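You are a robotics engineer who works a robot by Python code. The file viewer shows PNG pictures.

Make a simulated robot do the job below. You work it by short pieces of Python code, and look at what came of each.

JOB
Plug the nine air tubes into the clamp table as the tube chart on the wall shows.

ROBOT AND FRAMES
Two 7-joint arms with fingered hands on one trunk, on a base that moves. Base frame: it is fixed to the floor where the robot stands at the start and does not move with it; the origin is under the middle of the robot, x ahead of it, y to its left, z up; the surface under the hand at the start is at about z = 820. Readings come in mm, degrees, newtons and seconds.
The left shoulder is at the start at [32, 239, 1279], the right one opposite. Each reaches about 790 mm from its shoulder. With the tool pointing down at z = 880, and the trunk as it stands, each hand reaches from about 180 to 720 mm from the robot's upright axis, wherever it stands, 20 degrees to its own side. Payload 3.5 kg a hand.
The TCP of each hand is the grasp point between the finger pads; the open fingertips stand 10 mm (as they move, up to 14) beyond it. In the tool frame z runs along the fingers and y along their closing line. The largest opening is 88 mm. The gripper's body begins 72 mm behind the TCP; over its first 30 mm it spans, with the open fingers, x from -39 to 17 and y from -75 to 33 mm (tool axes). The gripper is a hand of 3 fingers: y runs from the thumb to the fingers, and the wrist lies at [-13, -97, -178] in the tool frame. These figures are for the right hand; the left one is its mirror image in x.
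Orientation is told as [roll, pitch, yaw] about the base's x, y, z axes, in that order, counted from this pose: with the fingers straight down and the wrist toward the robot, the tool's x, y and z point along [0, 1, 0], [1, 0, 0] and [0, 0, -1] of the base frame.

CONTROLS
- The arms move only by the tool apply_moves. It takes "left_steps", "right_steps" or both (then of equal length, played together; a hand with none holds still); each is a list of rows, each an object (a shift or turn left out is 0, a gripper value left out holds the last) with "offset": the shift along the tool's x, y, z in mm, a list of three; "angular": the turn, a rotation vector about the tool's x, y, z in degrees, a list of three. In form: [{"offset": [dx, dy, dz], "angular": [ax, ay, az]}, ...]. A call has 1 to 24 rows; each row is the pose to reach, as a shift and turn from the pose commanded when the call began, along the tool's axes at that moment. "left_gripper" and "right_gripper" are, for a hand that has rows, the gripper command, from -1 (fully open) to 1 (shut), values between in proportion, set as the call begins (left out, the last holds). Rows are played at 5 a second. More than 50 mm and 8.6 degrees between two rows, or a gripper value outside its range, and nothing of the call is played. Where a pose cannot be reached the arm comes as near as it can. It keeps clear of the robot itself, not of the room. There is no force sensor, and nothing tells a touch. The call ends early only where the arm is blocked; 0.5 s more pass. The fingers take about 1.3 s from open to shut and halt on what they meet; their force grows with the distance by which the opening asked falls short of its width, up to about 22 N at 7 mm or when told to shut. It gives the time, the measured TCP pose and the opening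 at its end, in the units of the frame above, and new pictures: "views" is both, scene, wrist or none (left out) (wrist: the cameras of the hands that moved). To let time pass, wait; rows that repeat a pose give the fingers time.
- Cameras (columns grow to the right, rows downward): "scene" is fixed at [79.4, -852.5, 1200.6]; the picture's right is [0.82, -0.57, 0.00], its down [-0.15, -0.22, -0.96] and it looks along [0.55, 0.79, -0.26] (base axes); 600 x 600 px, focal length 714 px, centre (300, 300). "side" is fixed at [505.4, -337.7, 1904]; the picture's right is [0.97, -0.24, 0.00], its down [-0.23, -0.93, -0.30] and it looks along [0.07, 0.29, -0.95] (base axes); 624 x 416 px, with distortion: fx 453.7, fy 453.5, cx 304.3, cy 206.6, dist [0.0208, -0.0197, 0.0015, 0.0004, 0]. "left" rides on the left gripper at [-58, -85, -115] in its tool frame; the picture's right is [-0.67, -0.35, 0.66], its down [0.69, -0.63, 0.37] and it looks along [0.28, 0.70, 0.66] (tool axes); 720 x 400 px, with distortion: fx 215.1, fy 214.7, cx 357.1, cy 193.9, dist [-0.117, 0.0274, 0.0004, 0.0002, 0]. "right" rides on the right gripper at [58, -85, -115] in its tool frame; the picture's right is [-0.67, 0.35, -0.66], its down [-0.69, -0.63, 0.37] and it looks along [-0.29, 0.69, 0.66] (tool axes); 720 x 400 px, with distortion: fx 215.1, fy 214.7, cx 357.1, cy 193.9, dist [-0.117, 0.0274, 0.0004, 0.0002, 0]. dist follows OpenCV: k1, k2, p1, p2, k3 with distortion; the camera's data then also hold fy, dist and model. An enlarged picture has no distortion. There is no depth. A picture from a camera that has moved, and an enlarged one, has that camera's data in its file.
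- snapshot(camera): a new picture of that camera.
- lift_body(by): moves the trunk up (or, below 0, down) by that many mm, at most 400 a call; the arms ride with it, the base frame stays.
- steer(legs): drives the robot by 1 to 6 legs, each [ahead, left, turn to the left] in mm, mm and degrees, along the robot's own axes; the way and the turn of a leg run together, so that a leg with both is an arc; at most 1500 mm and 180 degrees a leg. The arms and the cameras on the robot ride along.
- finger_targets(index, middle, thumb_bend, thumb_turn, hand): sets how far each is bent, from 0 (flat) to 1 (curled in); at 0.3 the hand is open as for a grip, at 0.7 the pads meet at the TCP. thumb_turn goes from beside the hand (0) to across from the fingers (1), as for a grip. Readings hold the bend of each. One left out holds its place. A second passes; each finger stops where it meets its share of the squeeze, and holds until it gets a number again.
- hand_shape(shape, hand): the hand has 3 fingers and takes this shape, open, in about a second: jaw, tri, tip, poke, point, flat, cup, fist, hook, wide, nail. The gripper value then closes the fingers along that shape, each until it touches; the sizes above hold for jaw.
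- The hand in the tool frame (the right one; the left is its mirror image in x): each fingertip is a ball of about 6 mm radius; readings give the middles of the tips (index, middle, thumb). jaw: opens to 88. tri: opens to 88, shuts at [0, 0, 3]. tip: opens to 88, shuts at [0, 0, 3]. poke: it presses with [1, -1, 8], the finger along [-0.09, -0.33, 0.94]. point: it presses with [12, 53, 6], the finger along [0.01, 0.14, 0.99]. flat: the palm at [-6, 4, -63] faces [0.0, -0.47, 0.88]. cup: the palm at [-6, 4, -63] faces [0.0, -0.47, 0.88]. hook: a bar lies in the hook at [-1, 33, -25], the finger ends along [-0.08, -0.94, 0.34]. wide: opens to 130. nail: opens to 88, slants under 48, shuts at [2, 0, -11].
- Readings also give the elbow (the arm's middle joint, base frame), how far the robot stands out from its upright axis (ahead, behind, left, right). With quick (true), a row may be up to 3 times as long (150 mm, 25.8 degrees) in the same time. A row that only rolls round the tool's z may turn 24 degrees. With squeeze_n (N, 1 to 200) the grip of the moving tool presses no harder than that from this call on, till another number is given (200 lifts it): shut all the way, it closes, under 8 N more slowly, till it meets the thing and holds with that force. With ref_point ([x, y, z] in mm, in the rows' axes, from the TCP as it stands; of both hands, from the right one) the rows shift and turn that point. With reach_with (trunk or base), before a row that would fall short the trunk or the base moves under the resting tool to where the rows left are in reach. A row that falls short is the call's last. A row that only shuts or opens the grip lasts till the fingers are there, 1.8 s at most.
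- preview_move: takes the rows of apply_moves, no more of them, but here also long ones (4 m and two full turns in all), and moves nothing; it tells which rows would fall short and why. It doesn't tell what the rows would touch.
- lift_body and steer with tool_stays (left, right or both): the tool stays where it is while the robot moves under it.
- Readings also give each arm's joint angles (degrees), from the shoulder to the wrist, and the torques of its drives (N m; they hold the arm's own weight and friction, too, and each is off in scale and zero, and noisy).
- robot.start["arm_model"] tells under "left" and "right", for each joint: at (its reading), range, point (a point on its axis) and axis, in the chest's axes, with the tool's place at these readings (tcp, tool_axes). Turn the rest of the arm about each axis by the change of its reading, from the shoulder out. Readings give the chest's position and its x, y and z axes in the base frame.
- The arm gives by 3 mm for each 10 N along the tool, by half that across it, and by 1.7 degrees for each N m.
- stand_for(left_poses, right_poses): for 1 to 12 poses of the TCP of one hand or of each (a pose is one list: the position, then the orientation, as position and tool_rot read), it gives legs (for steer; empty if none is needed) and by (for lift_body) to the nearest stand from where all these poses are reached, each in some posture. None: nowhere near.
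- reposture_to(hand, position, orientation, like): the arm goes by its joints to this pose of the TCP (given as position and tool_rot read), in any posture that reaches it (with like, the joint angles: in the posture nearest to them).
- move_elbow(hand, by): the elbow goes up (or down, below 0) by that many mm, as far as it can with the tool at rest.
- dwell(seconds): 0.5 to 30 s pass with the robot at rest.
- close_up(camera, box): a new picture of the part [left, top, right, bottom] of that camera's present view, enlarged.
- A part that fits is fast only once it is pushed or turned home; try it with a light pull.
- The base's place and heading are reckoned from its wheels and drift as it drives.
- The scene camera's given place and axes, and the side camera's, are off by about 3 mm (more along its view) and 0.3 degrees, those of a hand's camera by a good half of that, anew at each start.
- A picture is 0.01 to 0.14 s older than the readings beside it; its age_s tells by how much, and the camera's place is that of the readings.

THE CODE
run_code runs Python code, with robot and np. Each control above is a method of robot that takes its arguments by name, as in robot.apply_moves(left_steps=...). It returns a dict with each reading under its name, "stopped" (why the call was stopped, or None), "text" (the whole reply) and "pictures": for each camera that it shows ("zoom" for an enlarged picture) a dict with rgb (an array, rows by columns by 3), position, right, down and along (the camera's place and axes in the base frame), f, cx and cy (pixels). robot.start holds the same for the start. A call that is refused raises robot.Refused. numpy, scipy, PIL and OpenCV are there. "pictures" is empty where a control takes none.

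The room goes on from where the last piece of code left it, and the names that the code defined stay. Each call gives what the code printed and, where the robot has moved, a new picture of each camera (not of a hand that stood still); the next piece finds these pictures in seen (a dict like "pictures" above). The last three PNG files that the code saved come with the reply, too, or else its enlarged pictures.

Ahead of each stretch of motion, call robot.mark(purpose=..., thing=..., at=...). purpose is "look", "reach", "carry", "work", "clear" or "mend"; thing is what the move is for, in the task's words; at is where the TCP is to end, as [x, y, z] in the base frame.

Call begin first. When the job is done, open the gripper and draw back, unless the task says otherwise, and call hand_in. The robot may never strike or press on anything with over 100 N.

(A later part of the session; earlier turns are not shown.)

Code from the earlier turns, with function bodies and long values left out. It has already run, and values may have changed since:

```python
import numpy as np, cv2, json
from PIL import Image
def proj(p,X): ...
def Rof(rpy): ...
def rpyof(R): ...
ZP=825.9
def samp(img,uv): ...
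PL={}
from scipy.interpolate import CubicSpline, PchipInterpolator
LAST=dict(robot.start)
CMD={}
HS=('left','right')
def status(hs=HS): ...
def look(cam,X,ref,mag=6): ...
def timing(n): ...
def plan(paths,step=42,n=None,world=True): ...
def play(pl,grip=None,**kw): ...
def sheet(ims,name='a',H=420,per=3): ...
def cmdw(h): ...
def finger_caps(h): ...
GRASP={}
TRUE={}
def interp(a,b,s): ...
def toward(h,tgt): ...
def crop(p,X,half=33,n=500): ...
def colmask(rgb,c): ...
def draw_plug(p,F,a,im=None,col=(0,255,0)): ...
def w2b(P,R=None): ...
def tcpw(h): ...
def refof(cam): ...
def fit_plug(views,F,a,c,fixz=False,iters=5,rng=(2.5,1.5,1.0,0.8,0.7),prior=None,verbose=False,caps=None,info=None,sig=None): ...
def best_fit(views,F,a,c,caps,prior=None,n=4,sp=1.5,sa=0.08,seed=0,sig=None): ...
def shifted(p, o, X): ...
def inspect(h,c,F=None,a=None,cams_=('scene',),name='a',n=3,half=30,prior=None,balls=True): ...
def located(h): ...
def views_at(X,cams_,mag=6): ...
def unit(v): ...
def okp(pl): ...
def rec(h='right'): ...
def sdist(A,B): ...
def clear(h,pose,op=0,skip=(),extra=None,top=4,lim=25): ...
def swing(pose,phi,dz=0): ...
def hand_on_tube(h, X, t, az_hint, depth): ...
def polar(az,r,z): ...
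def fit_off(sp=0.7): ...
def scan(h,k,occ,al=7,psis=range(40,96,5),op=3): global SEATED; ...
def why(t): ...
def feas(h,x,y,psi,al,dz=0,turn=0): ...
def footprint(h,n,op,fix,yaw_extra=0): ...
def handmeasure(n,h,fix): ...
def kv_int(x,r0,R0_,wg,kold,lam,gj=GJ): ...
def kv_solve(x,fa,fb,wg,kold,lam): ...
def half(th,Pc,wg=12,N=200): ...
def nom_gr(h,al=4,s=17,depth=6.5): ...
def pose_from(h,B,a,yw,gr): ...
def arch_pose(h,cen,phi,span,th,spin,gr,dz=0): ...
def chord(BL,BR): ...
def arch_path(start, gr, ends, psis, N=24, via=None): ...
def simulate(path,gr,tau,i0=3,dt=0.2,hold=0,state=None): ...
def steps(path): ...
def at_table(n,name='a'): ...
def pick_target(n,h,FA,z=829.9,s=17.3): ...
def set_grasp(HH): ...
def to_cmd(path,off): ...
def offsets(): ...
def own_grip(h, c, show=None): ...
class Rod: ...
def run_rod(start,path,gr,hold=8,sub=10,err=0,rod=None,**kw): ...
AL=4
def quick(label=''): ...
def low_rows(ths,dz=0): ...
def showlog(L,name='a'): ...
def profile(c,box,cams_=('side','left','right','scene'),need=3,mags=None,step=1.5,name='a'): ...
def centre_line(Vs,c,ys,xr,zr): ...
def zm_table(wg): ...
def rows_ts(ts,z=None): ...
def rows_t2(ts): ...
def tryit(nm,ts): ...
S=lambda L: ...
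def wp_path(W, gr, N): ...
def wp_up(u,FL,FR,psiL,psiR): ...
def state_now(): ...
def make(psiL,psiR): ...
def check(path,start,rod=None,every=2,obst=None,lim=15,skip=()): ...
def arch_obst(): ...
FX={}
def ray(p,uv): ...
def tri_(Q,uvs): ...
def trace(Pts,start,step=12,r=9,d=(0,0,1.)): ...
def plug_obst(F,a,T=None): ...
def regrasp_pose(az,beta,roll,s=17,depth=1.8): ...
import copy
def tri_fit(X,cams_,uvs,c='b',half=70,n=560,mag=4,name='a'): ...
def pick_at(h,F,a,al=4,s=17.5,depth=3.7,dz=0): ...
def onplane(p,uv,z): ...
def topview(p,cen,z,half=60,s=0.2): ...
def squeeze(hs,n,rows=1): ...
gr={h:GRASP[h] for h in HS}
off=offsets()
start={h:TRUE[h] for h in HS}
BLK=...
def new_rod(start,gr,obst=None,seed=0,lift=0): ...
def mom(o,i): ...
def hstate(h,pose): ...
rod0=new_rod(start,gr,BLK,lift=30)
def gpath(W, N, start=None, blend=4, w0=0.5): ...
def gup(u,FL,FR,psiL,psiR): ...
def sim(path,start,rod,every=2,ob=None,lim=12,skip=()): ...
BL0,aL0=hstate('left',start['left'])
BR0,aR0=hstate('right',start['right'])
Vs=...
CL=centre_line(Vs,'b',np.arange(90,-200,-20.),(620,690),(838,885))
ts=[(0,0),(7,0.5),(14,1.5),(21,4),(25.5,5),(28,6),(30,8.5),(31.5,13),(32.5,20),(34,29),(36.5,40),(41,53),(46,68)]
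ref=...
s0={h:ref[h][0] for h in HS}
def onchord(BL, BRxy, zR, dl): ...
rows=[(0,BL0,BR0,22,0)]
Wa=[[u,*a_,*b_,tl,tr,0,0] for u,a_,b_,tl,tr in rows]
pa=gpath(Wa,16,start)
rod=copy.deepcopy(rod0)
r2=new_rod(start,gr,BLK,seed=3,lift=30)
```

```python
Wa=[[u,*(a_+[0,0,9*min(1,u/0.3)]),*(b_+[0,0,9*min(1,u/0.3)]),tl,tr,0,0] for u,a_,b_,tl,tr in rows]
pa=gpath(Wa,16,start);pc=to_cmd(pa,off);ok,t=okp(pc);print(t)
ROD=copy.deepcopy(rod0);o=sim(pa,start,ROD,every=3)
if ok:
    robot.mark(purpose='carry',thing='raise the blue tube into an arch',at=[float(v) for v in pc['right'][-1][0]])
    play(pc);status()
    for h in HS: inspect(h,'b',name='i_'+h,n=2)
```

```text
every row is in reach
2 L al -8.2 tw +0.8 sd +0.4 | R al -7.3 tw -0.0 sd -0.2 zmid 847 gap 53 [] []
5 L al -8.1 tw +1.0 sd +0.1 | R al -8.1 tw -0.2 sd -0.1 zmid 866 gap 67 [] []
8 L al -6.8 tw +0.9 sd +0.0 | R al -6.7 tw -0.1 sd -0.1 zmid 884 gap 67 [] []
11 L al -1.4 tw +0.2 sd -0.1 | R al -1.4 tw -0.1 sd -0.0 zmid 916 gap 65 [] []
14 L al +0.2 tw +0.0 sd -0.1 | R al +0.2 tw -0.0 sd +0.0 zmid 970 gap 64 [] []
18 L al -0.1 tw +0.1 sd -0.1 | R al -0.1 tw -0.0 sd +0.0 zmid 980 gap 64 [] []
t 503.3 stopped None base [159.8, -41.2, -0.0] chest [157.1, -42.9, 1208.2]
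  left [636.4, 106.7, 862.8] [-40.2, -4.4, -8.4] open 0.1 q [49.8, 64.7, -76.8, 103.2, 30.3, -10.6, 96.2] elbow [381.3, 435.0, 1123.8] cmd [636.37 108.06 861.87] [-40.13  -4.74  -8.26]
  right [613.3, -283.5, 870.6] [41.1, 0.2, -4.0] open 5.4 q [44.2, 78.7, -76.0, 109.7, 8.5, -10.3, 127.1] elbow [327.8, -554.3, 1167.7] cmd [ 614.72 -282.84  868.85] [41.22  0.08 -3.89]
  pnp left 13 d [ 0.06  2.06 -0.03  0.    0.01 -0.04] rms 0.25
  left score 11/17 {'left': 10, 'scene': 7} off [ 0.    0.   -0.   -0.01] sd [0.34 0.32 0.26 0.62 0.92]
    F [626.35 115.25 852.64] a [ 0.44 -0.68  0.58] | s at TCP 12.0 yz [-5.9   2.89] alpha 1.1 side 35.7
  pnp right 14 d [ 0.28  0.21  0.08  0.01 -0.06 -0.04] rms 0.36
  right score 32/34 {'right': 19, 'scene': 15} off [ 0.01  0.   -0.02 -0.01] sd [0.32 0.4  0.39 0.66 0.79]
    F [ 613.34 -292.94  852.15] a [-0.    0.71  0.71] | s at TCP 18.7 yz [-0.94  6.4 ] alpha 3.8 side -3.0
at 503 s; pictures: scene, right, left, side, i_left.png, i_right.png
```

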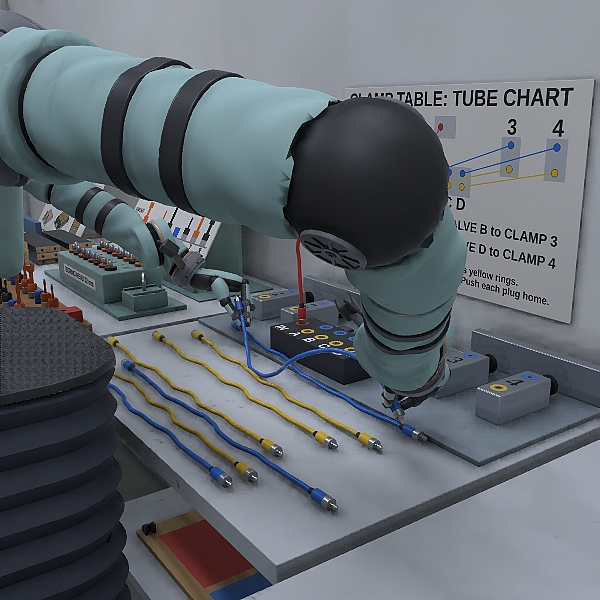

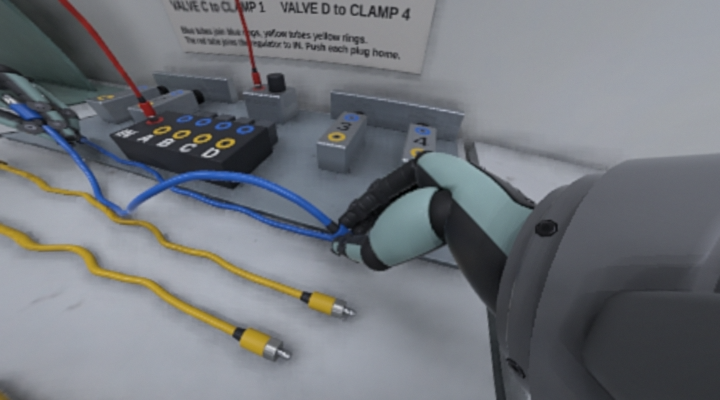

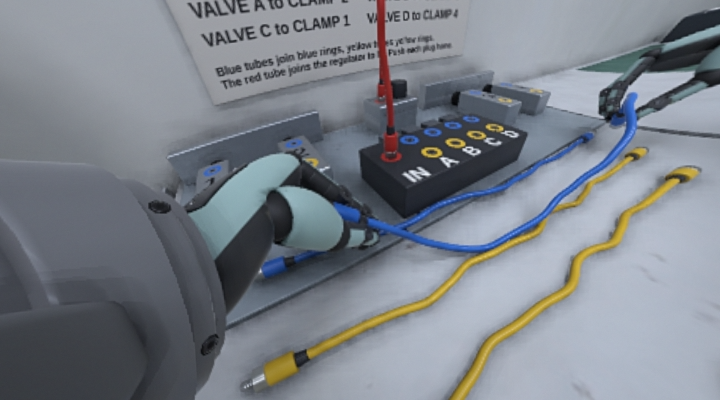

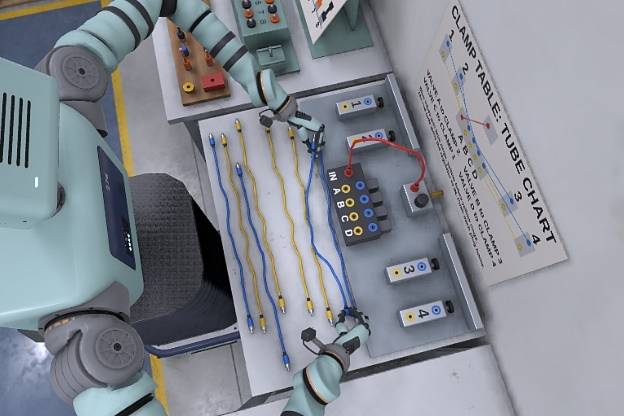

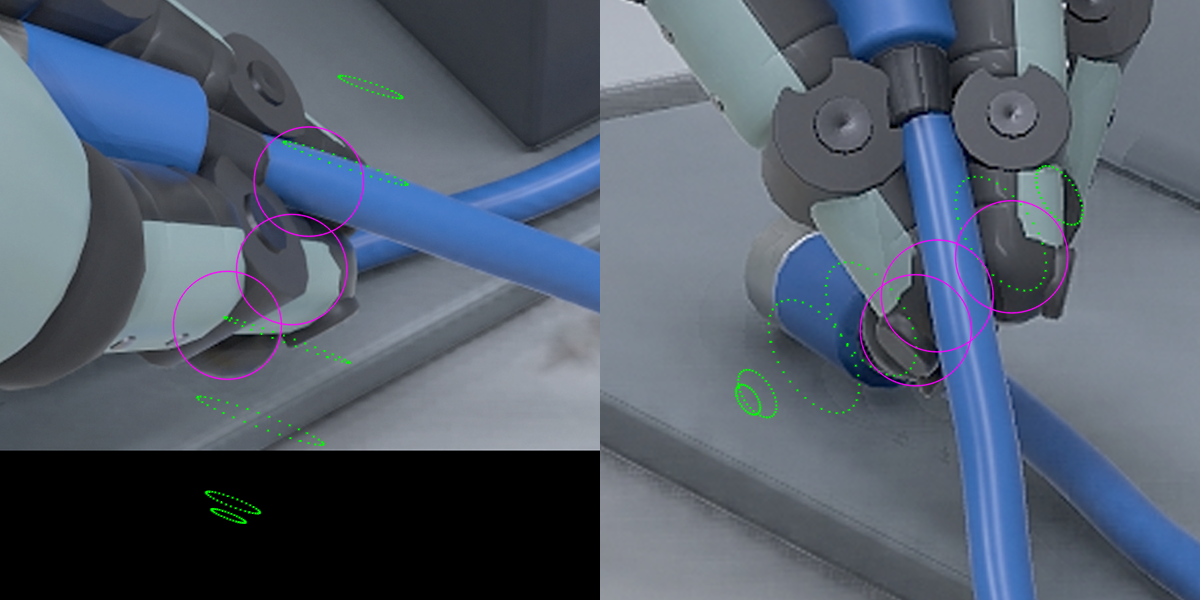

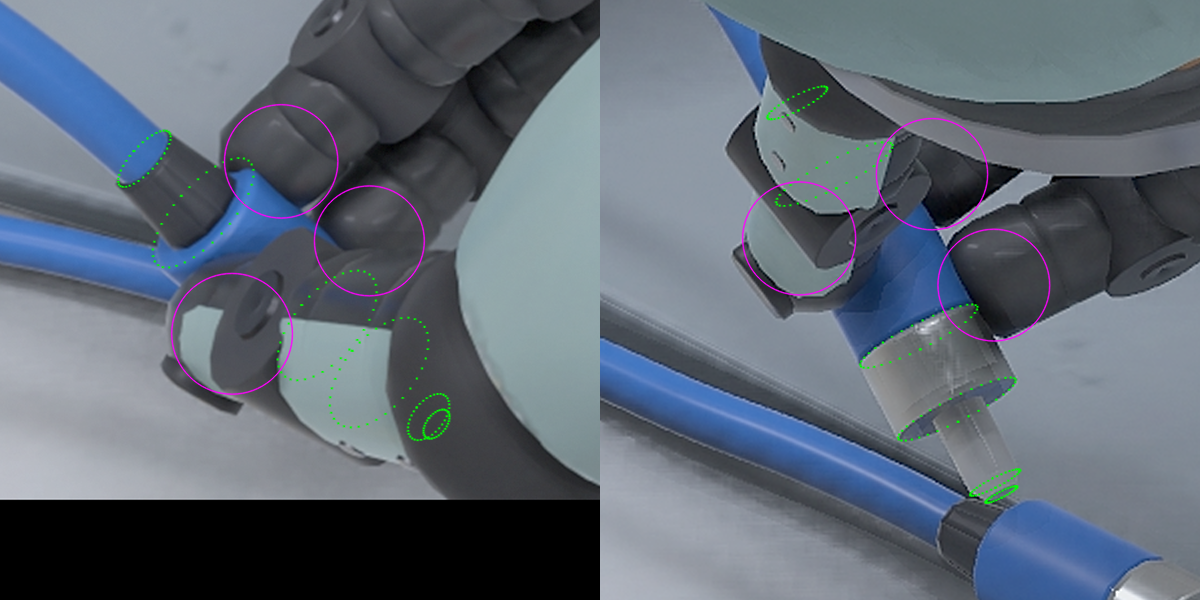

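```python
status()
P,R=TRUE['left'];X=P+R@np.array([-8,0,-22.])
FX['left']=located('left')
Vs=views_at(X,['left','scene','right' if False else 'side'],5)
best=None
for at,Bt in (([-0.3,0,0.95],[-10,0,-12]),([-0.15,0,0.98],[-9,0,-10]),([-0.45,0,0.9],[-12,0,-12])):
    a0=R@unit(np.array(at,float));F0=P+R@np.array(Bt,float)-34*a0
    try:
        r_=best_fit(Vs,F0,a0,'b',None,n=3,sig=[0.2,0.2,0.2]);print(r_[0],r_[3],r_[1],r_[2])
        if best is None or r_[0]>best[0]: best=r_
    except Exception as e: print(e)
_,FL,aL,nn,inf=best;print('tool F',R.T@(FL-P),'a',R.T@aL)
sheet([draw_plug(crop(v,X,45,560),FL,aL) for v in Vs],'a',H=560)
```

```text
t 503.3 stopped None base [159.8, -41.2, -0.0] chest [157.1, -42.9, 1208.2]
  left [636.4, 106.7, 862.8] [-40.2, -4.4, -8.4] open 0.1 q [49.8, 64.7, -76.8, 103.2, 30.3, -10.6, 96.2] elbow [381.3, 435.0, 1123.8] cmd [636.37 108.06 861.87] [-40.13  -4.74  -8.26]
  right [613.3, -283.5, 870.6] [41.1, 0.2, -4.0] open 5.4 q [44.2, 78.7, -76.0, 109.7, 8.5, -10.3, 127.1] elbow [327.8, -554.3, 1167.7] cmd [ 614.72 -282.84  868.85] [41.22  0.08 -3.89]
53.8939351970043 91 [645.06 135.29 895.7 ] [-0.25 -0.77 -0.59]
52.44377053338253 88 [645.02 135.32 895.68] [-0.25 -0.77 -0.59]
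53.58463111960927 91 [645.06 135.28 895.69] [-0.25 -0.77 -0.59]
tool F [  0.05   5.86 -43.36] a [-0.24 -0.18  0.95]
at 503 s; pictures: a.png
```

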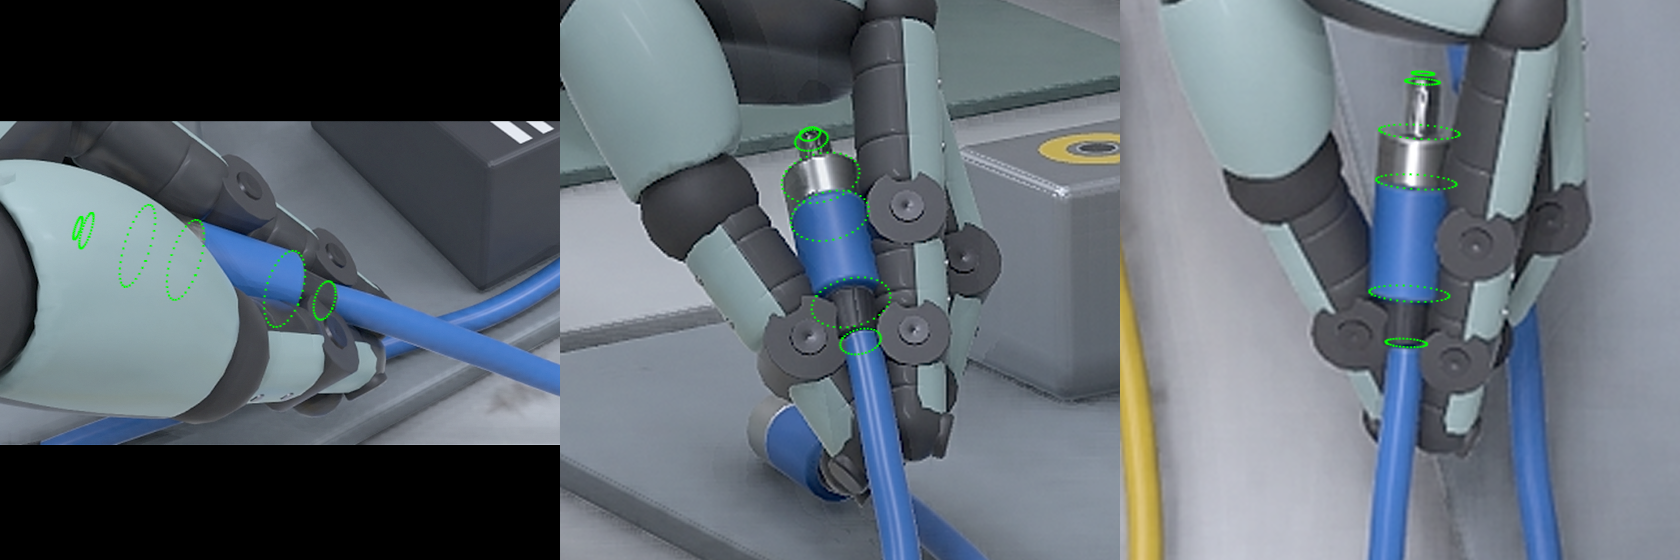

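```python
def lanes(p,ys,xr=(380,680),z=822.5):
    xs=np.arange(*xr,0.5)
    for y in ys:
        uv=proj(p,np.c_[xs,np.full(len(xs),y),np.full(len(xs),z)]);out=[]
        for c in 'by':
            m=samp(cv2.GaussianBlur(colmask(p['rgb'],c),(0,0),0.6),uv)>0.11;e=np.diff(np.r_[0,m.astype(int),0])
            out+=[(round((xs[i]+xs[j-1])/2),c) for i,j in zip(np.where(e==1)[0],np.where(e==-1)[0]) if j-i>5]
        print(y,' '.join('%d%s'%o for o in sorted(out)))
p=look('side',np.array([530,60,822.]),refof('side'),2.6)[1];lanes(p,range(200,-100,-25))
p=look('side',np.array([530,-200,822.]),refof('side'),2.6)[1];lanes(p,range(-100,-340,-25))
```

```text
200 394b 425y 470y 542y 600y
175 394b 424y 470y 542y 599y
150 393b 424y 466y 540y 597y 648b
125 393b 421y 446b 468y 536y 595y 640b 662b
100 392b 420y 447b 475y 539y 590y 632b 657b
75 397b 426y 448b 474y 545y 588y 622b 653b
50 399b 428y 448b 473y 543y 592y 611b 651b
25 398b 426y 448b 469y 541y 590y 599b 653b
0 391b 422y 445b 472y 537y 586y 593b 649b
-25 389b 421y 448b 477y 541y 581y 590b 643b
-50 393b 428y 451b 472y 543y 580y 586b 636b
-75 394b 424y 452b 471y 536y 585b 634b
-100 398b 420y 457b 476y 537y 580b 635b
-125 399b 424y 455b 477y 541y 577y 584b 635b
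-150 396b 426y 450b 475y 540y 580y 598b 638b
-175 395b 424y 448b 475y 538y 581y 609b 636b
-200 395b 423y 451b 475y 538y 578y 615b 634b
-225 395b 423y 456b 476y 538y 577y 618b 634b
-250 395b 423y 456b 538y 577y 620b 634b
-275 456b 577y 618b
-300 456b
-325 456b
at 503 s; pictures: 3041_zoom.png, 3042_zoom.png
```

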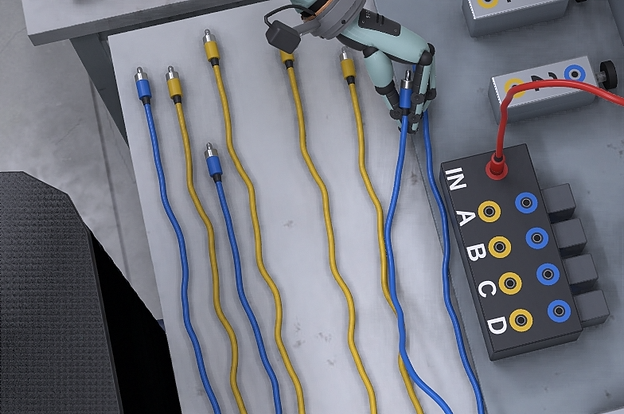

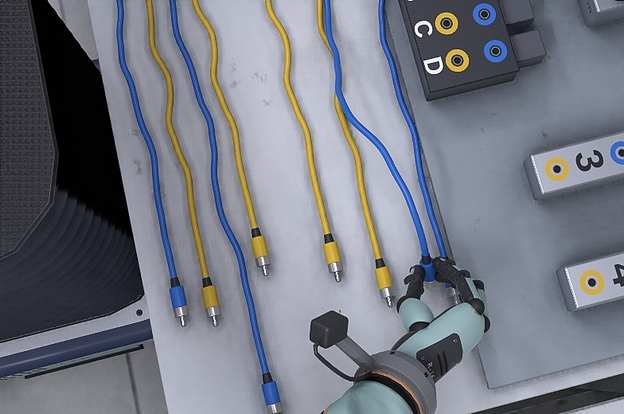

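```python
gr={h:GRASP[h] for h in HS};off=offsets()
NT=np.array([-8,0,-11.])   # where the boot rests in the left hand
P,R=TRUE['left'];B0=P+R@NT;BR0,aR0=hstate('right',TRUE['right']);print(B0,BR0)
U=[0,0.3,0.6,0.85,1]
fL=PchipInterpolator(U,[[*B0,*rpyof(R)],[622,111,874,-26,-3,-5],[588,113,869,-13,-1,-2],[569,114,853,-6,0,-1],[567,114,843,-4,0,-1]],axis=0)
fR=PchipInterpolator(U,[[*BR0,45],[603,-299,872,22],[574,-313,862,2],[558,-315,842,0],[557,-316,829,0]],axis=0)
pa={'left':[],'right':[]}
for u in timing(14):
    v=fL(min(u,1));Rl=Rof(v[3:]);pa['left'].append((v[:3]-Rl@NT,Rl));w=fR(min(u,1));c_,ph_,sp_=chord(v[:3],w[:3])
    pa['right'].append(arch_pose('right',c_,ph_,sp_,w[3],0,gr['right'],v[2]-w[2]))
print(pa['left'][-1][0],pa['right'][-1][0],steps(pa))
pc=to_cmd(pa,off);ok,t=okp(pc);print(t)
for h in HS: print([clear(h,q,top=1,lim=4) for q in pa[h][::2]+pa[h][-1:]])
```

```text
[636.73 109.16 875.73] [ 613.34 -268.83  876.12]
[567.13 121.21 831.47] [ 557.62 -330.9   835.39] {'left': (np.float64(10.5), np.float64(4.0)), 'right': (np.float64(9.8), np.float64(6.6))}
every row is in reach
[[], [], [], [], [], [], [(1.4, 'middle', 'table')], [(-0.6, 'middle', 'table')]]
[[], [], [], [], [], [], [], [(3.6, 'index', 'table')]]
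at 503 s; pictures: scene, side
```

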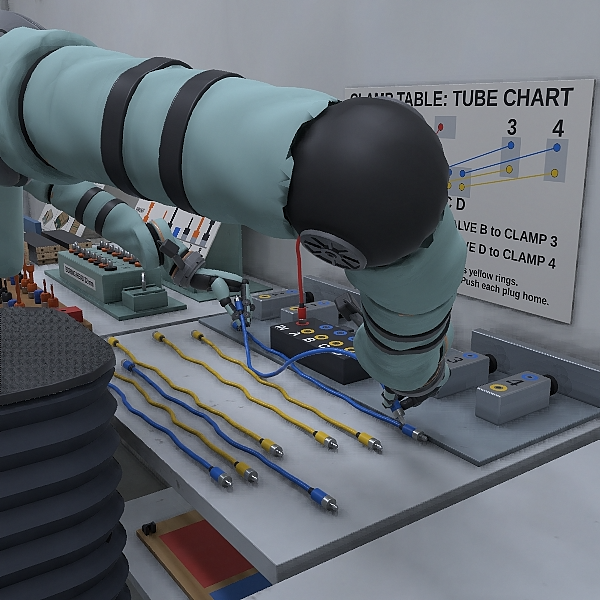

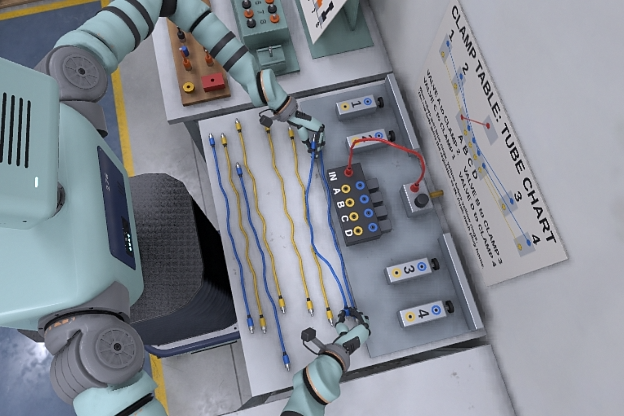

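```python
pa['left']=[(P_+[0,0,1.5*(i+1)/14],R_) for i,(P_,R_) in enumerate(pa['left'])];pc=to_cmd(pa,off)
robot.mark(purpose='mend',thing='lay the blue tube straight to regrip its left plug',at=[float(v) for v in pc['left'][-1][0]])
play(pc);status()
FX['left']=located('left');print(FX['left'][1],TRUE['left'][0])
X=TRUE['left'][0]+[0,5,12];Vs=views_at(X,['left','scene','side'],5)
sheet([crop(v,X,45,560)['rgb'] for v in Vs],'a',H=560)
```

```text
t 506.5 stopped None base [159.8, -41.2, -0.0] chest [156.7, -42.8, 1207.9]
  left [564.4, 120.4, 834.1] [-4.0, -0.4, -0.9] open 0.1 q [51.2, 58.5, -80.6, 123.7, 38.6, -79.8, 116.9] elbow [397.0, 408.9, 1107.0] cmd [565.86 121.12 832.63] [-3.92 -0.37 -0.95]
  right [556.9, -328.1, 836.2] [-3.5, 0.0, -4.1] open 0.1 q [69.0, 74.4, -106.9, 125.6, 32.3, -68.4, 125.1] elbow [386.5, -526.8, 1203.3] cmd [ 558.45 -329.93  834.06] [-3.69  0.07 -4.11]
8 [566.51 121.03 833.67]
at 507 s; pictures: scene, right, left, side, a.png
```

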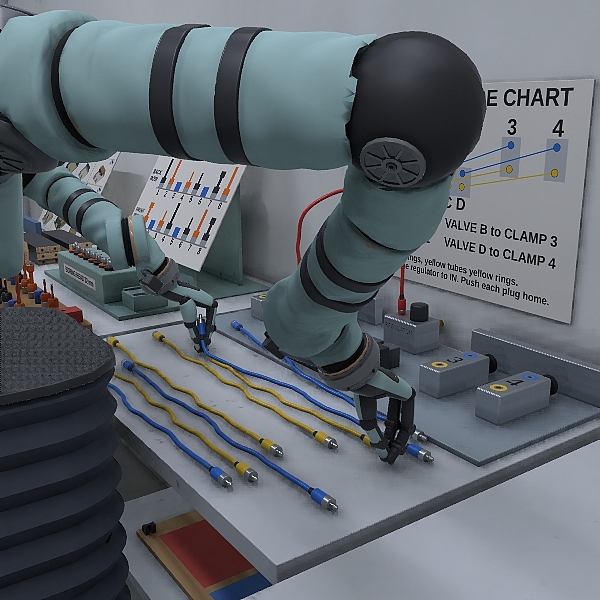

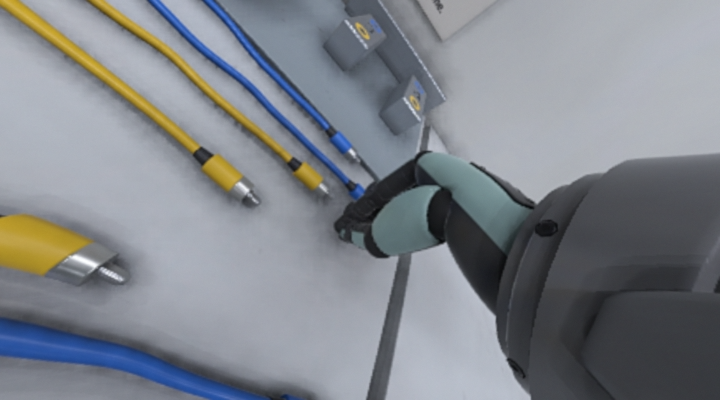

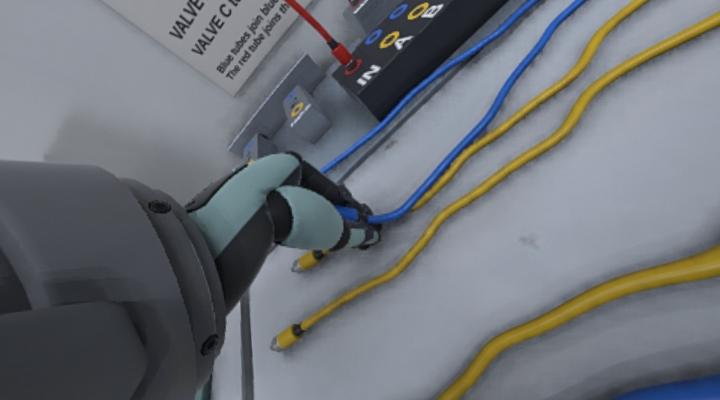

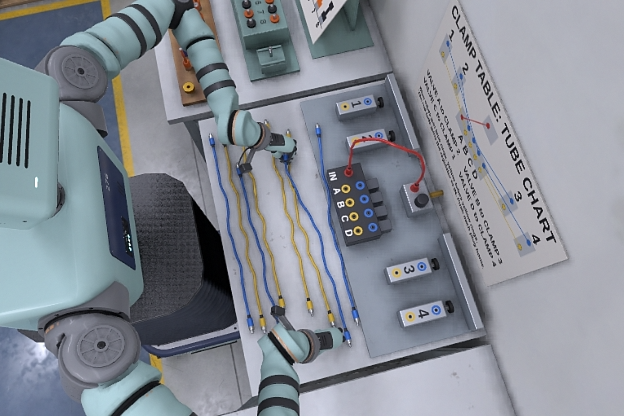

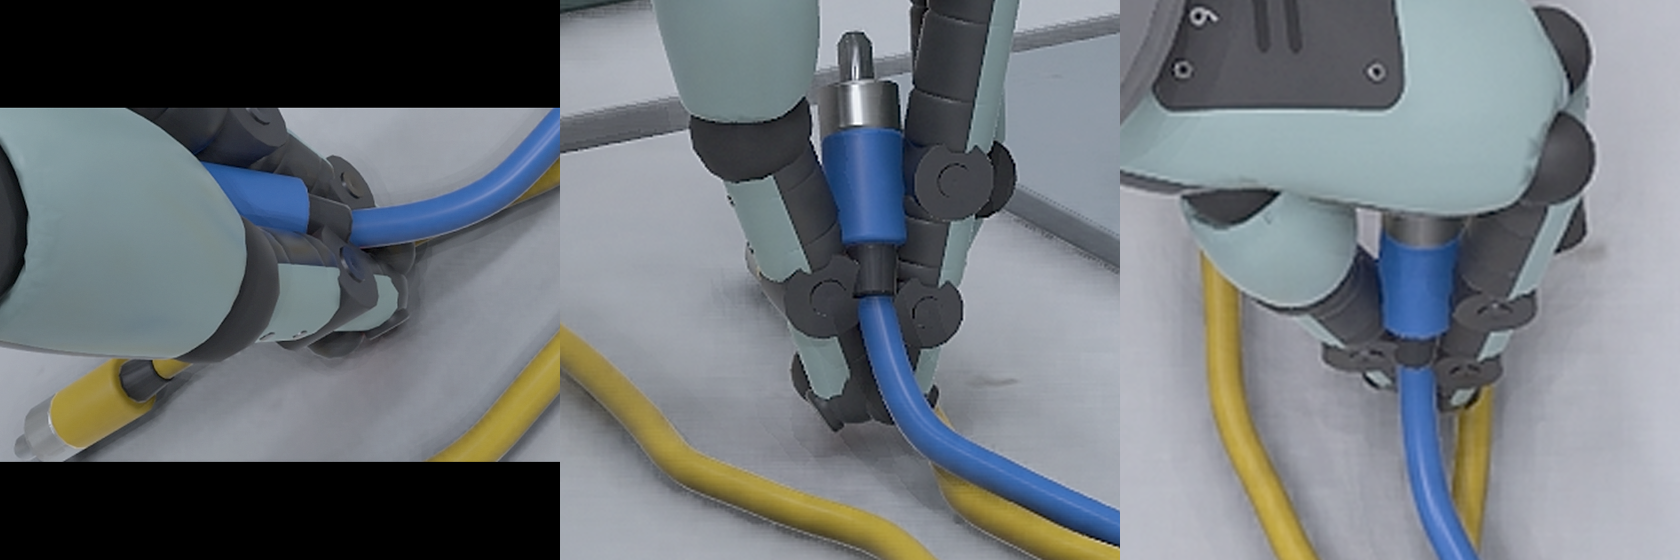

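```python
def find_flat(p,c,xs,ys,sgn=1,yaws=(0,),z=None):
    best=None
    for x0 in xs:
      for y0 in ys:
       for yw in yaws:
        try:
            a0=sgn*np.array([-np.sin(np.radians(yw)),np.cos(np.radians(yw)),0])
            inf={};F,a=fit_plug(p,np.array([x0,y0,ZP]),a0,c,fixz=True,info=inf);sc_=np.exp(-(inf['res']/0.2)**2).sum()
            if best is None or sc_>best[0]: best=(sc_,F,a)
        except Exception as e: pass
    return best
X=np.array([603,-315,826.]);p=look('scene',X,refof('scene'),6)[1]
sc_,FR,aR=find_flat([p],'b',(596,602,608),(-338,-331,-324));print(sc_,FR,aR)
Image.fromarray(draw_plug(crop(p,FR+15*aR,45,600),FR,aR)).save('a.png')
```

```text
7.857567314629173 [ 603.16 -337.59  825.9 ] [ 0.04  1.   -0.  ]
at 507 s; pictures: a.png
```

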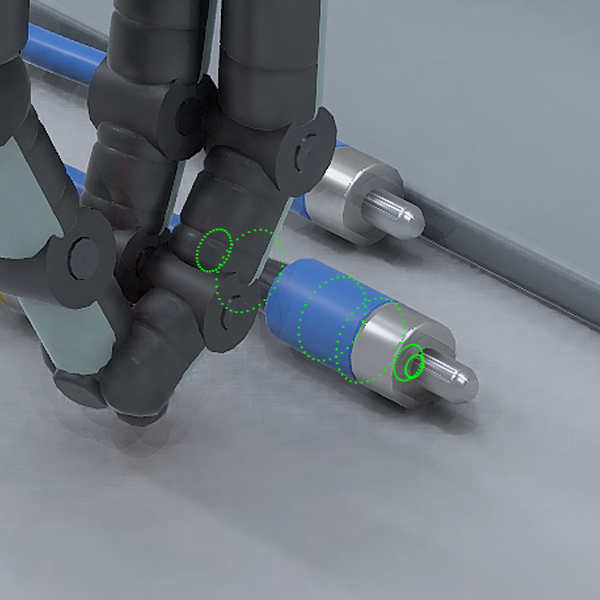

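```python
sc_,FR,aR=find_flat([p],'b',(600,603,606),(-351,-347,-344));print(sc_,FR,aR)
TRUE['right']=tcpw('right');Hv=(np.array([FR[0],FR[1]+17,857.]),Rof([-4,0,0]))
pl=plan({'right':[toward('right',(TRUE['right'][0]+[8,0,16],TRUE['right'][1])),toward('right',Hv)]},n=5);pl['left']=[CMD['left']]*5
robot.mark(purpose='mend',thing='let the left plug down and regrip both plugs of the blue tube',at=[float(v) for v in pl['right'][-1][0]])
play(pl,grip={'left':0.5,'right':0.5},squeeze_n=6);status()
FX={h:located(h) for h in HS};print([(FX[h][1],TRUE[h][0]) for h in HS])
X=TRUE['left'][0]+[0,15,0];Vs=views_at(X,['left','scene','side'],5)
sheet([crop(v,X,50,560)['rgb'] for v in Vs],'a',H=560)
```

```text
29.090445031876772 [ 603.64 -347.84  825.9 ] [ 0.  1. -0.]
t 508.0 stopped None base [159.8, -41.2, -0.0] chest [155.9, -42.7, 1209.5]
  left [565.8, 121.9, 832.6] [-3.9, -0.4, -1.0] open 26.4 q [51.0, 58.2, -80.8, 123.2, 38.3, -79.7, 116.8] elbow [394.6, 408.2, 1106.5] cmd [565.86 121.12 832.63] [-3.92 -0.37 -0.95]
  right [605.5, -332.0, 856.9] [-4.0, 0.2, -0.2] open 21.5 q [75.7, 73.8, -107.5, 118.6, 37.8, -58.4, 113.2] elbow [395.5, -520.9, 1225.6] cmd [ 604.87 -332.05  855.36] [-4.19  0.07  0.1 ]
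[(7, array([566.62, 121.03, 832.8 ])), (4, array([ 605.5 , -332.26,  856.56]))]
at 509 s; pictures: scene, right, left, side, a.png
```

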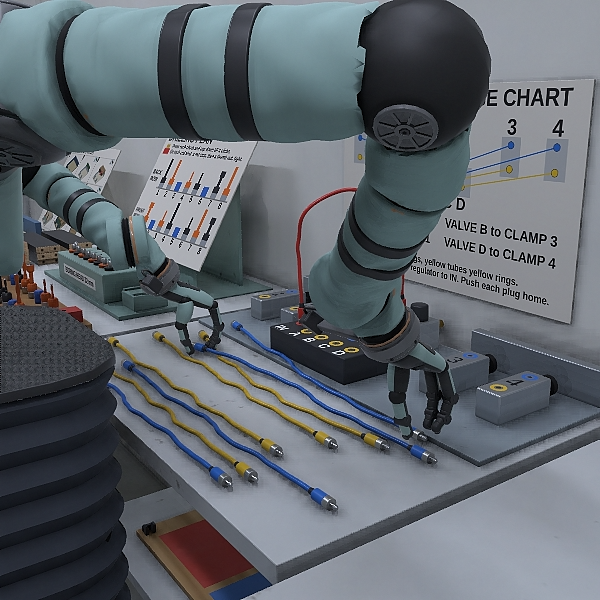

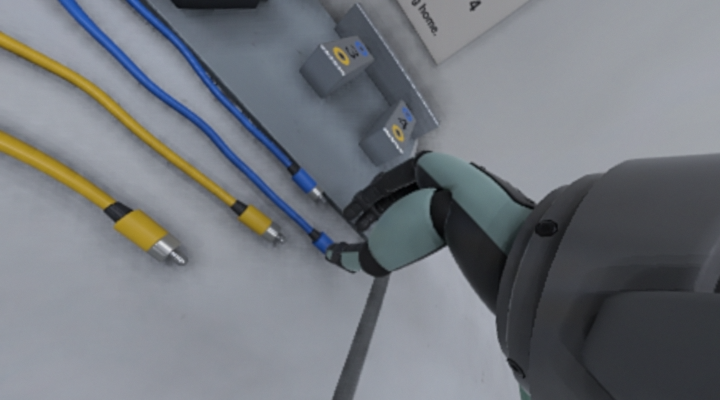

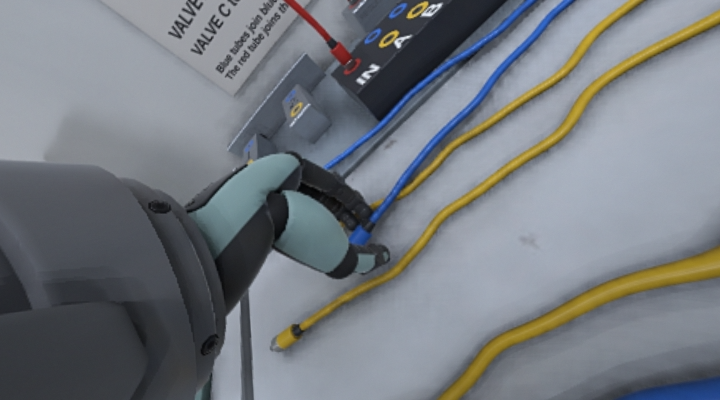

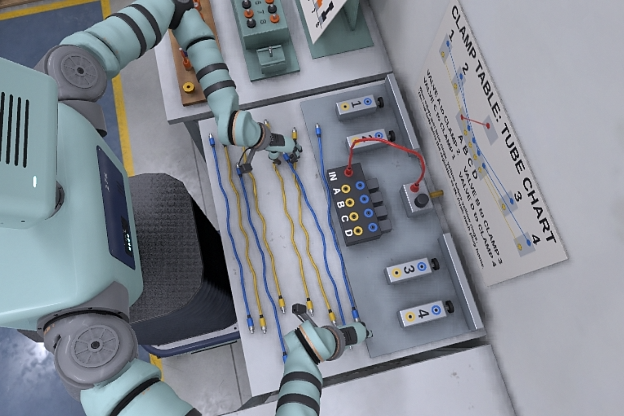

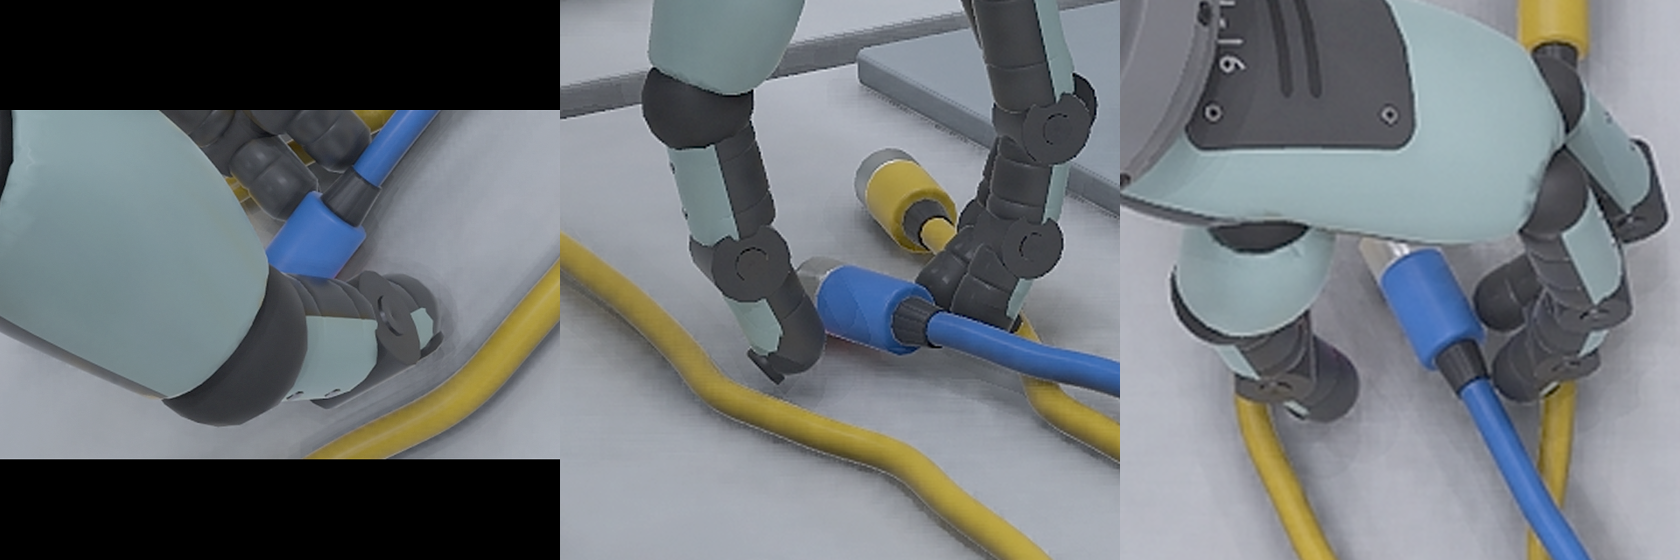

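```python
best=None
for F0 in ([566,157,827],[568,155,828],[564,159,826],[568,159,829]):
    r_=best_fit(Vs,np.array(F0,float),unit(np.array([0.25,-0.96,0.05])),'b',finger_caps('left'),n=2,sig=[0.3,0.2,0.2])
    if best is None or r_[0]>best[0]: best=r_
_,FL,aL,nn,inf=best;print(best[0],nn,FL,aL,inf['off'].ravel(),'s17',FL+17*aL)
PL[5,'right']=(FR,aR);F2,a2,im=handmeasure(5,'right',FX['right'][0])
sheet([draw_plug(crop(v,FL+15*aL,35,480),FL,aL) for v in Vs]+[im],'a',H=480,per=2)
print(LAST['left_fingertips'],LAST['right_fingertips'])
p=look('side',np.array([570,130,822.]),refof('side'),6)[1];lanes(p,range(190,60,-12),(520,640))
```

```text
80.77794439984483 115 [567.54 147.74 826.91] [ 0.22 -0.98  0.03] [ 0.05  0.07 -0.02 -0.05  0.04  0.03] s17 [571.21 131.15 827.49]
   n [20] med 0.06 off [-0.  0.]
5 right hand-cam minus known [0.41 1.33 0.  ] yaw -0.0 vs -0.2
[[-4.9, 21.8, 2.9], [9.6, 17.5, 2.9], [-0.4, -17.8, 3.4]] [[5.0, 17.4, 3.0], [-8.9, 17.6, 3.1], [0.9, -17.9, 3.1]]
190 607y
178 610y
166 
154 
142 570b
130 572b
118 536y 576b
106 538y 578b 588y
94 540y 580b
82 544y 578y 584b
70 546y 579y 586b
at 509 s; pictures: a.png
```

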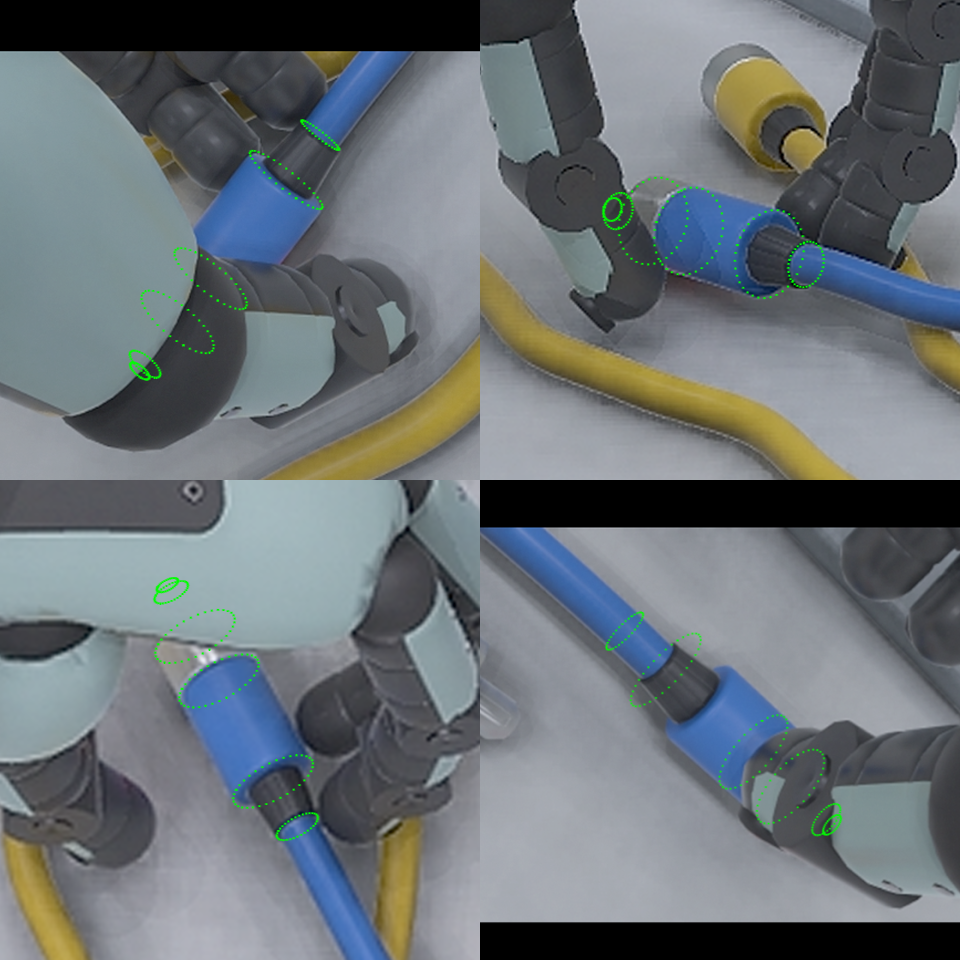

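```python
pr_=FX['right'][0](look('right',FR+12*aR,refof('right'),6)[1]);ps_=look('scene',FR+12*aR,refof('scene'),6)[1]
sc_,FR,aR=find_flat([pr_],'b',(602,605),(-356,-353,-350));print(sc_,FR,aR)
sc2=find_flat([ps_],'b',(FR[0],),(FR[1],));print(sc2)
Image.fromarray(draw_plug(crop(pr_,FR+15*aR,35,480),FR,aR)).save('a.png')
def pick2(h,F,a,s=17,z=830.0,al=4):
    sg=1 if h=='left' else -1;yaw=np.degrees(np.arctan(-a[0]/a[1]));R=Rof([-sg*al*-1 if False else sg*al,0,yaw]);P=F+a*s-4*R[:,2]+0.3*R[:,1];P[2]=z;return P,R
for h,F,a in (('left',FL,aL),('right',FR,aR)):
    P,R=pick2(h,F,a);print(h,P,rpyof(R),'alpha',np.degrees(np.arcsin(-(R.T@a)[2])))
print(AL)
```

```text
30.509508351284328 [ 604.2  -352.82  825.9 ] [-0.  1. -0.]
(np.float64(31.177743948074667), array([ 604.1, -352.9,  825.9]), array([-0.,  1., -0.]))
left [571.57 130.95 830.  ] [ 4.    0.   12.51] alpha 5.958822729487552
right [ 604.42 -335.54  830.  ] [-4.    0.    0.28] alpha 3.999838058623559
4
at 509 s; pictures: a.png
```

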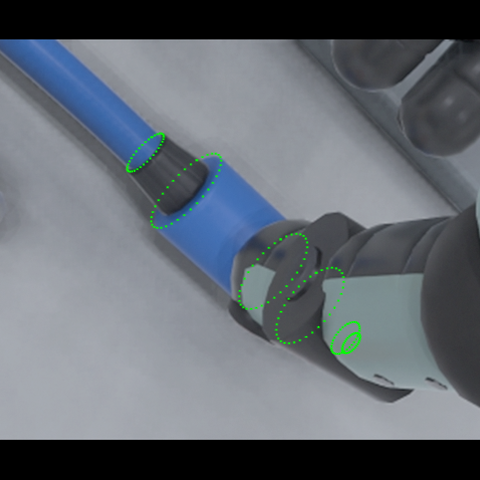

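```python
TGL=pick2('left',FL,aL,s=17,z=831.1,al=3);TGR=pick2('right',FR,aR,s=17,z=829.9)
pl={'left':[w2b(*toward('left',interp(TRUE['left'],TGL,u))) for u in (0.2,0.55,0.85,1)],
    'right':[w2b(*toward('right',(TGR[0]+[0,0,dz_],TGR[1]))) for dz_ in (19,9,2.5,0)]}
play(pl,grip={'left':0.6,'right':0.52})
for h in HS: rec(h);print(LAST[h+'_fingertips'])
FX={h:located(h) for h in HS};print([(FX[h][1],TRUE[h][0]-T[0]) for h,T in (('left',TGL),('right',TGR))])
Vs=views_at(FL+17*aL,['left','scene'],6);sc_,FL,aL,nn,inf=best_fit(Vs,FL,aL,'b',finger_caps('left'),n=2,sig=[0.3,0.2]);P,R=TRUE['left'];print(sc_,nn,R.T@(FL+17*aL-P),R.T@aL)
sheet([draw_plug(crop(v,FL+15*aL,35,480),FL,aL) for v in Vs],'a',H=480)
```

```text
t 510.4 err [-1.6  0.6  1. ] rot [2.8, -0.1, 12.5] tq [10.07, 4.39, 4.98, 1.64, -0.45, -0.2, 0.01] open 19.7
[[-5.0, 14.1, 3.0], [9.0, 14.3, 3.5], [0.7, -15.8, 2.3]]
   t 510.4 err [ 0.9 -1.1  1.7] rot [-4.2, 0.0, 0.6] tq [8.61, 3.92, 2.85, 0.22, -0.12, 0.01, 0.06] open 21.4
[[5.1, 15.9, 2.8], [-8.7, 16.2, 3.7], [0.9, -17.9, 3.1]]
[(4, array([0.32, 0.25, 0.72])), (4, array([-0.17, -1.3 ,  0.05]))]
58.516574462434036 67 [1.18 2.15 5.44] [-0.99 -0.1  -0.1 ]
at 511 s; pictures: scene, right, left, side, a.png
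```

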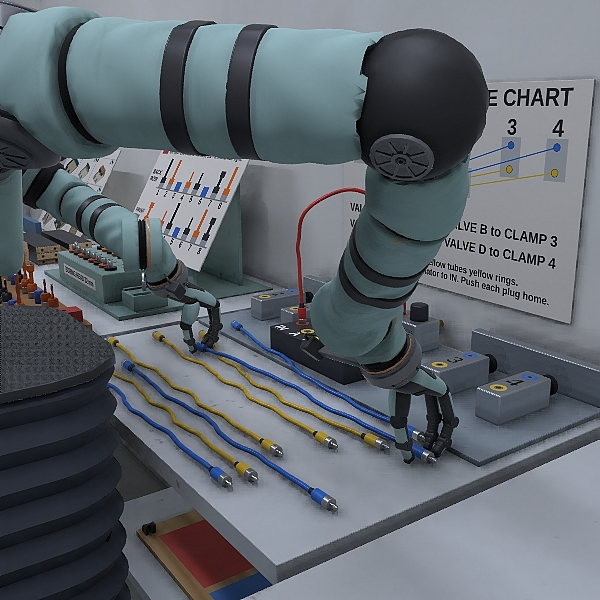

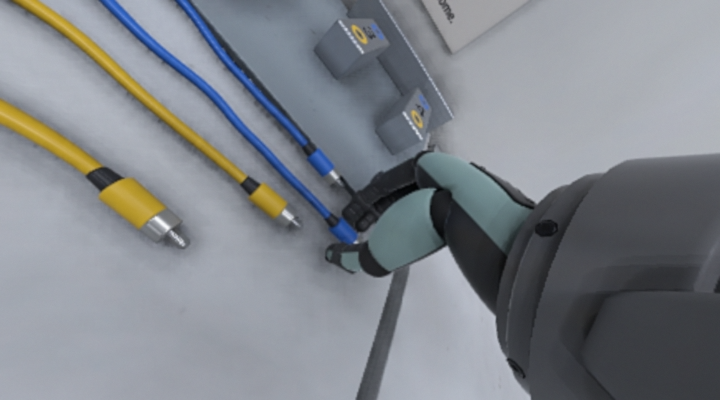

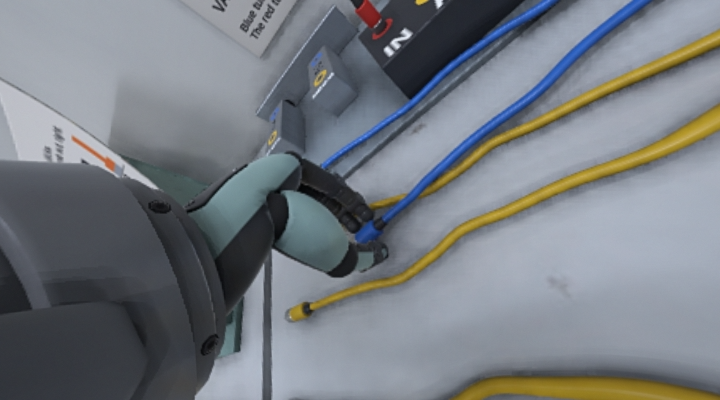

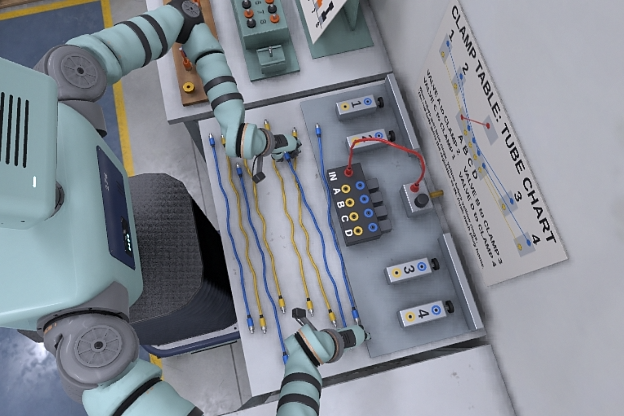

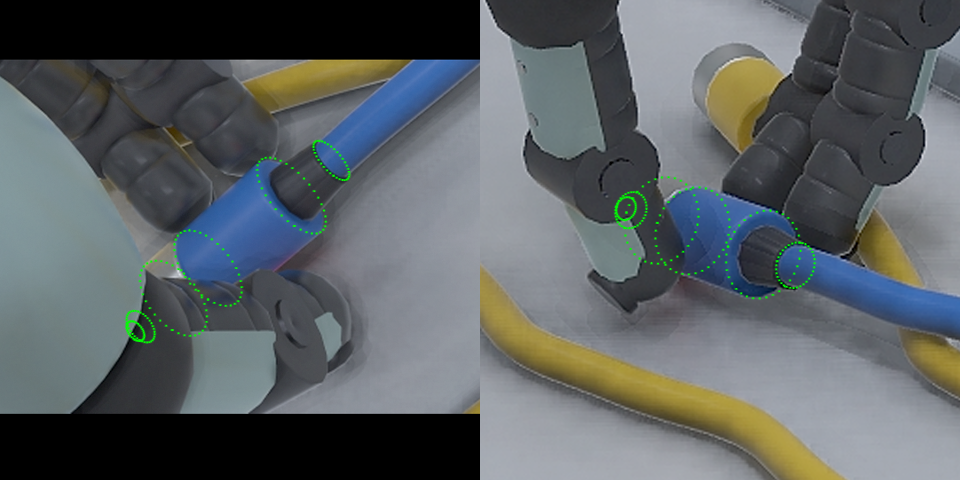

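```python
Vs=views_at(FR+17*aR,['right','scene'],6);sc_,FR,aR,nn,inf=best_fit(Vs,FR,aR,'b',finger_caps('right'),n=2,sig=[0.5,0.2]);P,R=TRUE['right']
P=P+shifted(Vs[0],inf['off'][0],FR+17*aR)['position']-Vs[0]['position'];dR=R.T@(FR+17*aR-P);print(sc_,nn,dR,R.T@aR)
PLc,RLc=cmdw('left');PRc,RRc=cmdw('right')
pl={'left':[w2b(PLc+RLc@[1.0,0.8,1.7],RLc)]*2,'right':[w2b(PRc+RRc@[np.clip(dR[0],-2,2),0,0],RRc)]*2}
play(pl);squeeze(HS,6);squeeze(HS,16,2)
inspect('left','b',FL,aL,name='a',n=2);inspect('right','b',FR,aR,name='b',n=2)
```

```text
59.616716953217804 67 [2.18 0.5  4.01] [ 1.    0.01 -0.06]
 squeeze 6 left open 10.1 tips [[-4.8, 8.3, 3.3], [9.5, 9.8, 2.8], [-0.1, -12.0, 2.2]] pos [570.3, 131.9, 829.5] [('left_bend', [0.68, 0.66, 0.64, 1.0])] time_s: 512.6
 squeeze 6 right open 7.8 tips [[5.1, 9.6, 4.4], [-8.8, 8.7, 3.4], [-0.7, -11.6, 2.9]] pos [603.4, -333.7, 832.1] [('right_bend', [0.66, 0.67, 0.66, 1.0])] time_s: 512.6
 squeeze 16 left open 8.7 tips [[-4.8, 8.3, 3.3], [8.6, 8.9, 3.7], [-0.7, -11.7, 1.3]] pos [570.3, 131.9, 829.5] [('left_bend', [0.68, 0.67, 0.65, 1.0])] time_s: 513.6
 squeeze 16 right open 7.8 tips [[5.2, 9.0, 3.7], [-8.8, 8.7, 3.4], [1.0, -9.8, 2.4]] pos [602.9, -333.9, 831.7] [('right_bend', [0.67, 0.68, 0.66, 1.0])] time_s: 513.6
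  pnp left 4 d [ 1.05  0.84 -1.53 -0.02  0.04 -0.01] rms 0.24
  left score 50/56 {'left': 28, 'scene': 28} off [-0.   -0.04 -0.04  0.01] sd [0.3  0.34 0.31 0.27 0.24]
    F [567.33 149.21 825.61] a [ 0.19 -0.98  0.04] | s at TCP 17.8 yz [-1.    3.48] alpha 5.1 side -1.5
  pnp right 4 d [-0.32  0.13 -0.87  0.01  0.01  0.02] rms 0.24
  right score 47/50 {'right': 27, 'scene': 23} off [ 0.04 -0.02 -0.03  0.03] sd [0.23 0.38 0.25 0.53 0.56]
    F [ 602.2  -351.91  826.05] a [ 0.05  1.   -0.01] | s at TCP 17.2 yz [0.18 4.51] alpha 3.4 side 3.3
at 514 s; pictures: scene, right, left, side, a.png, b.png
```

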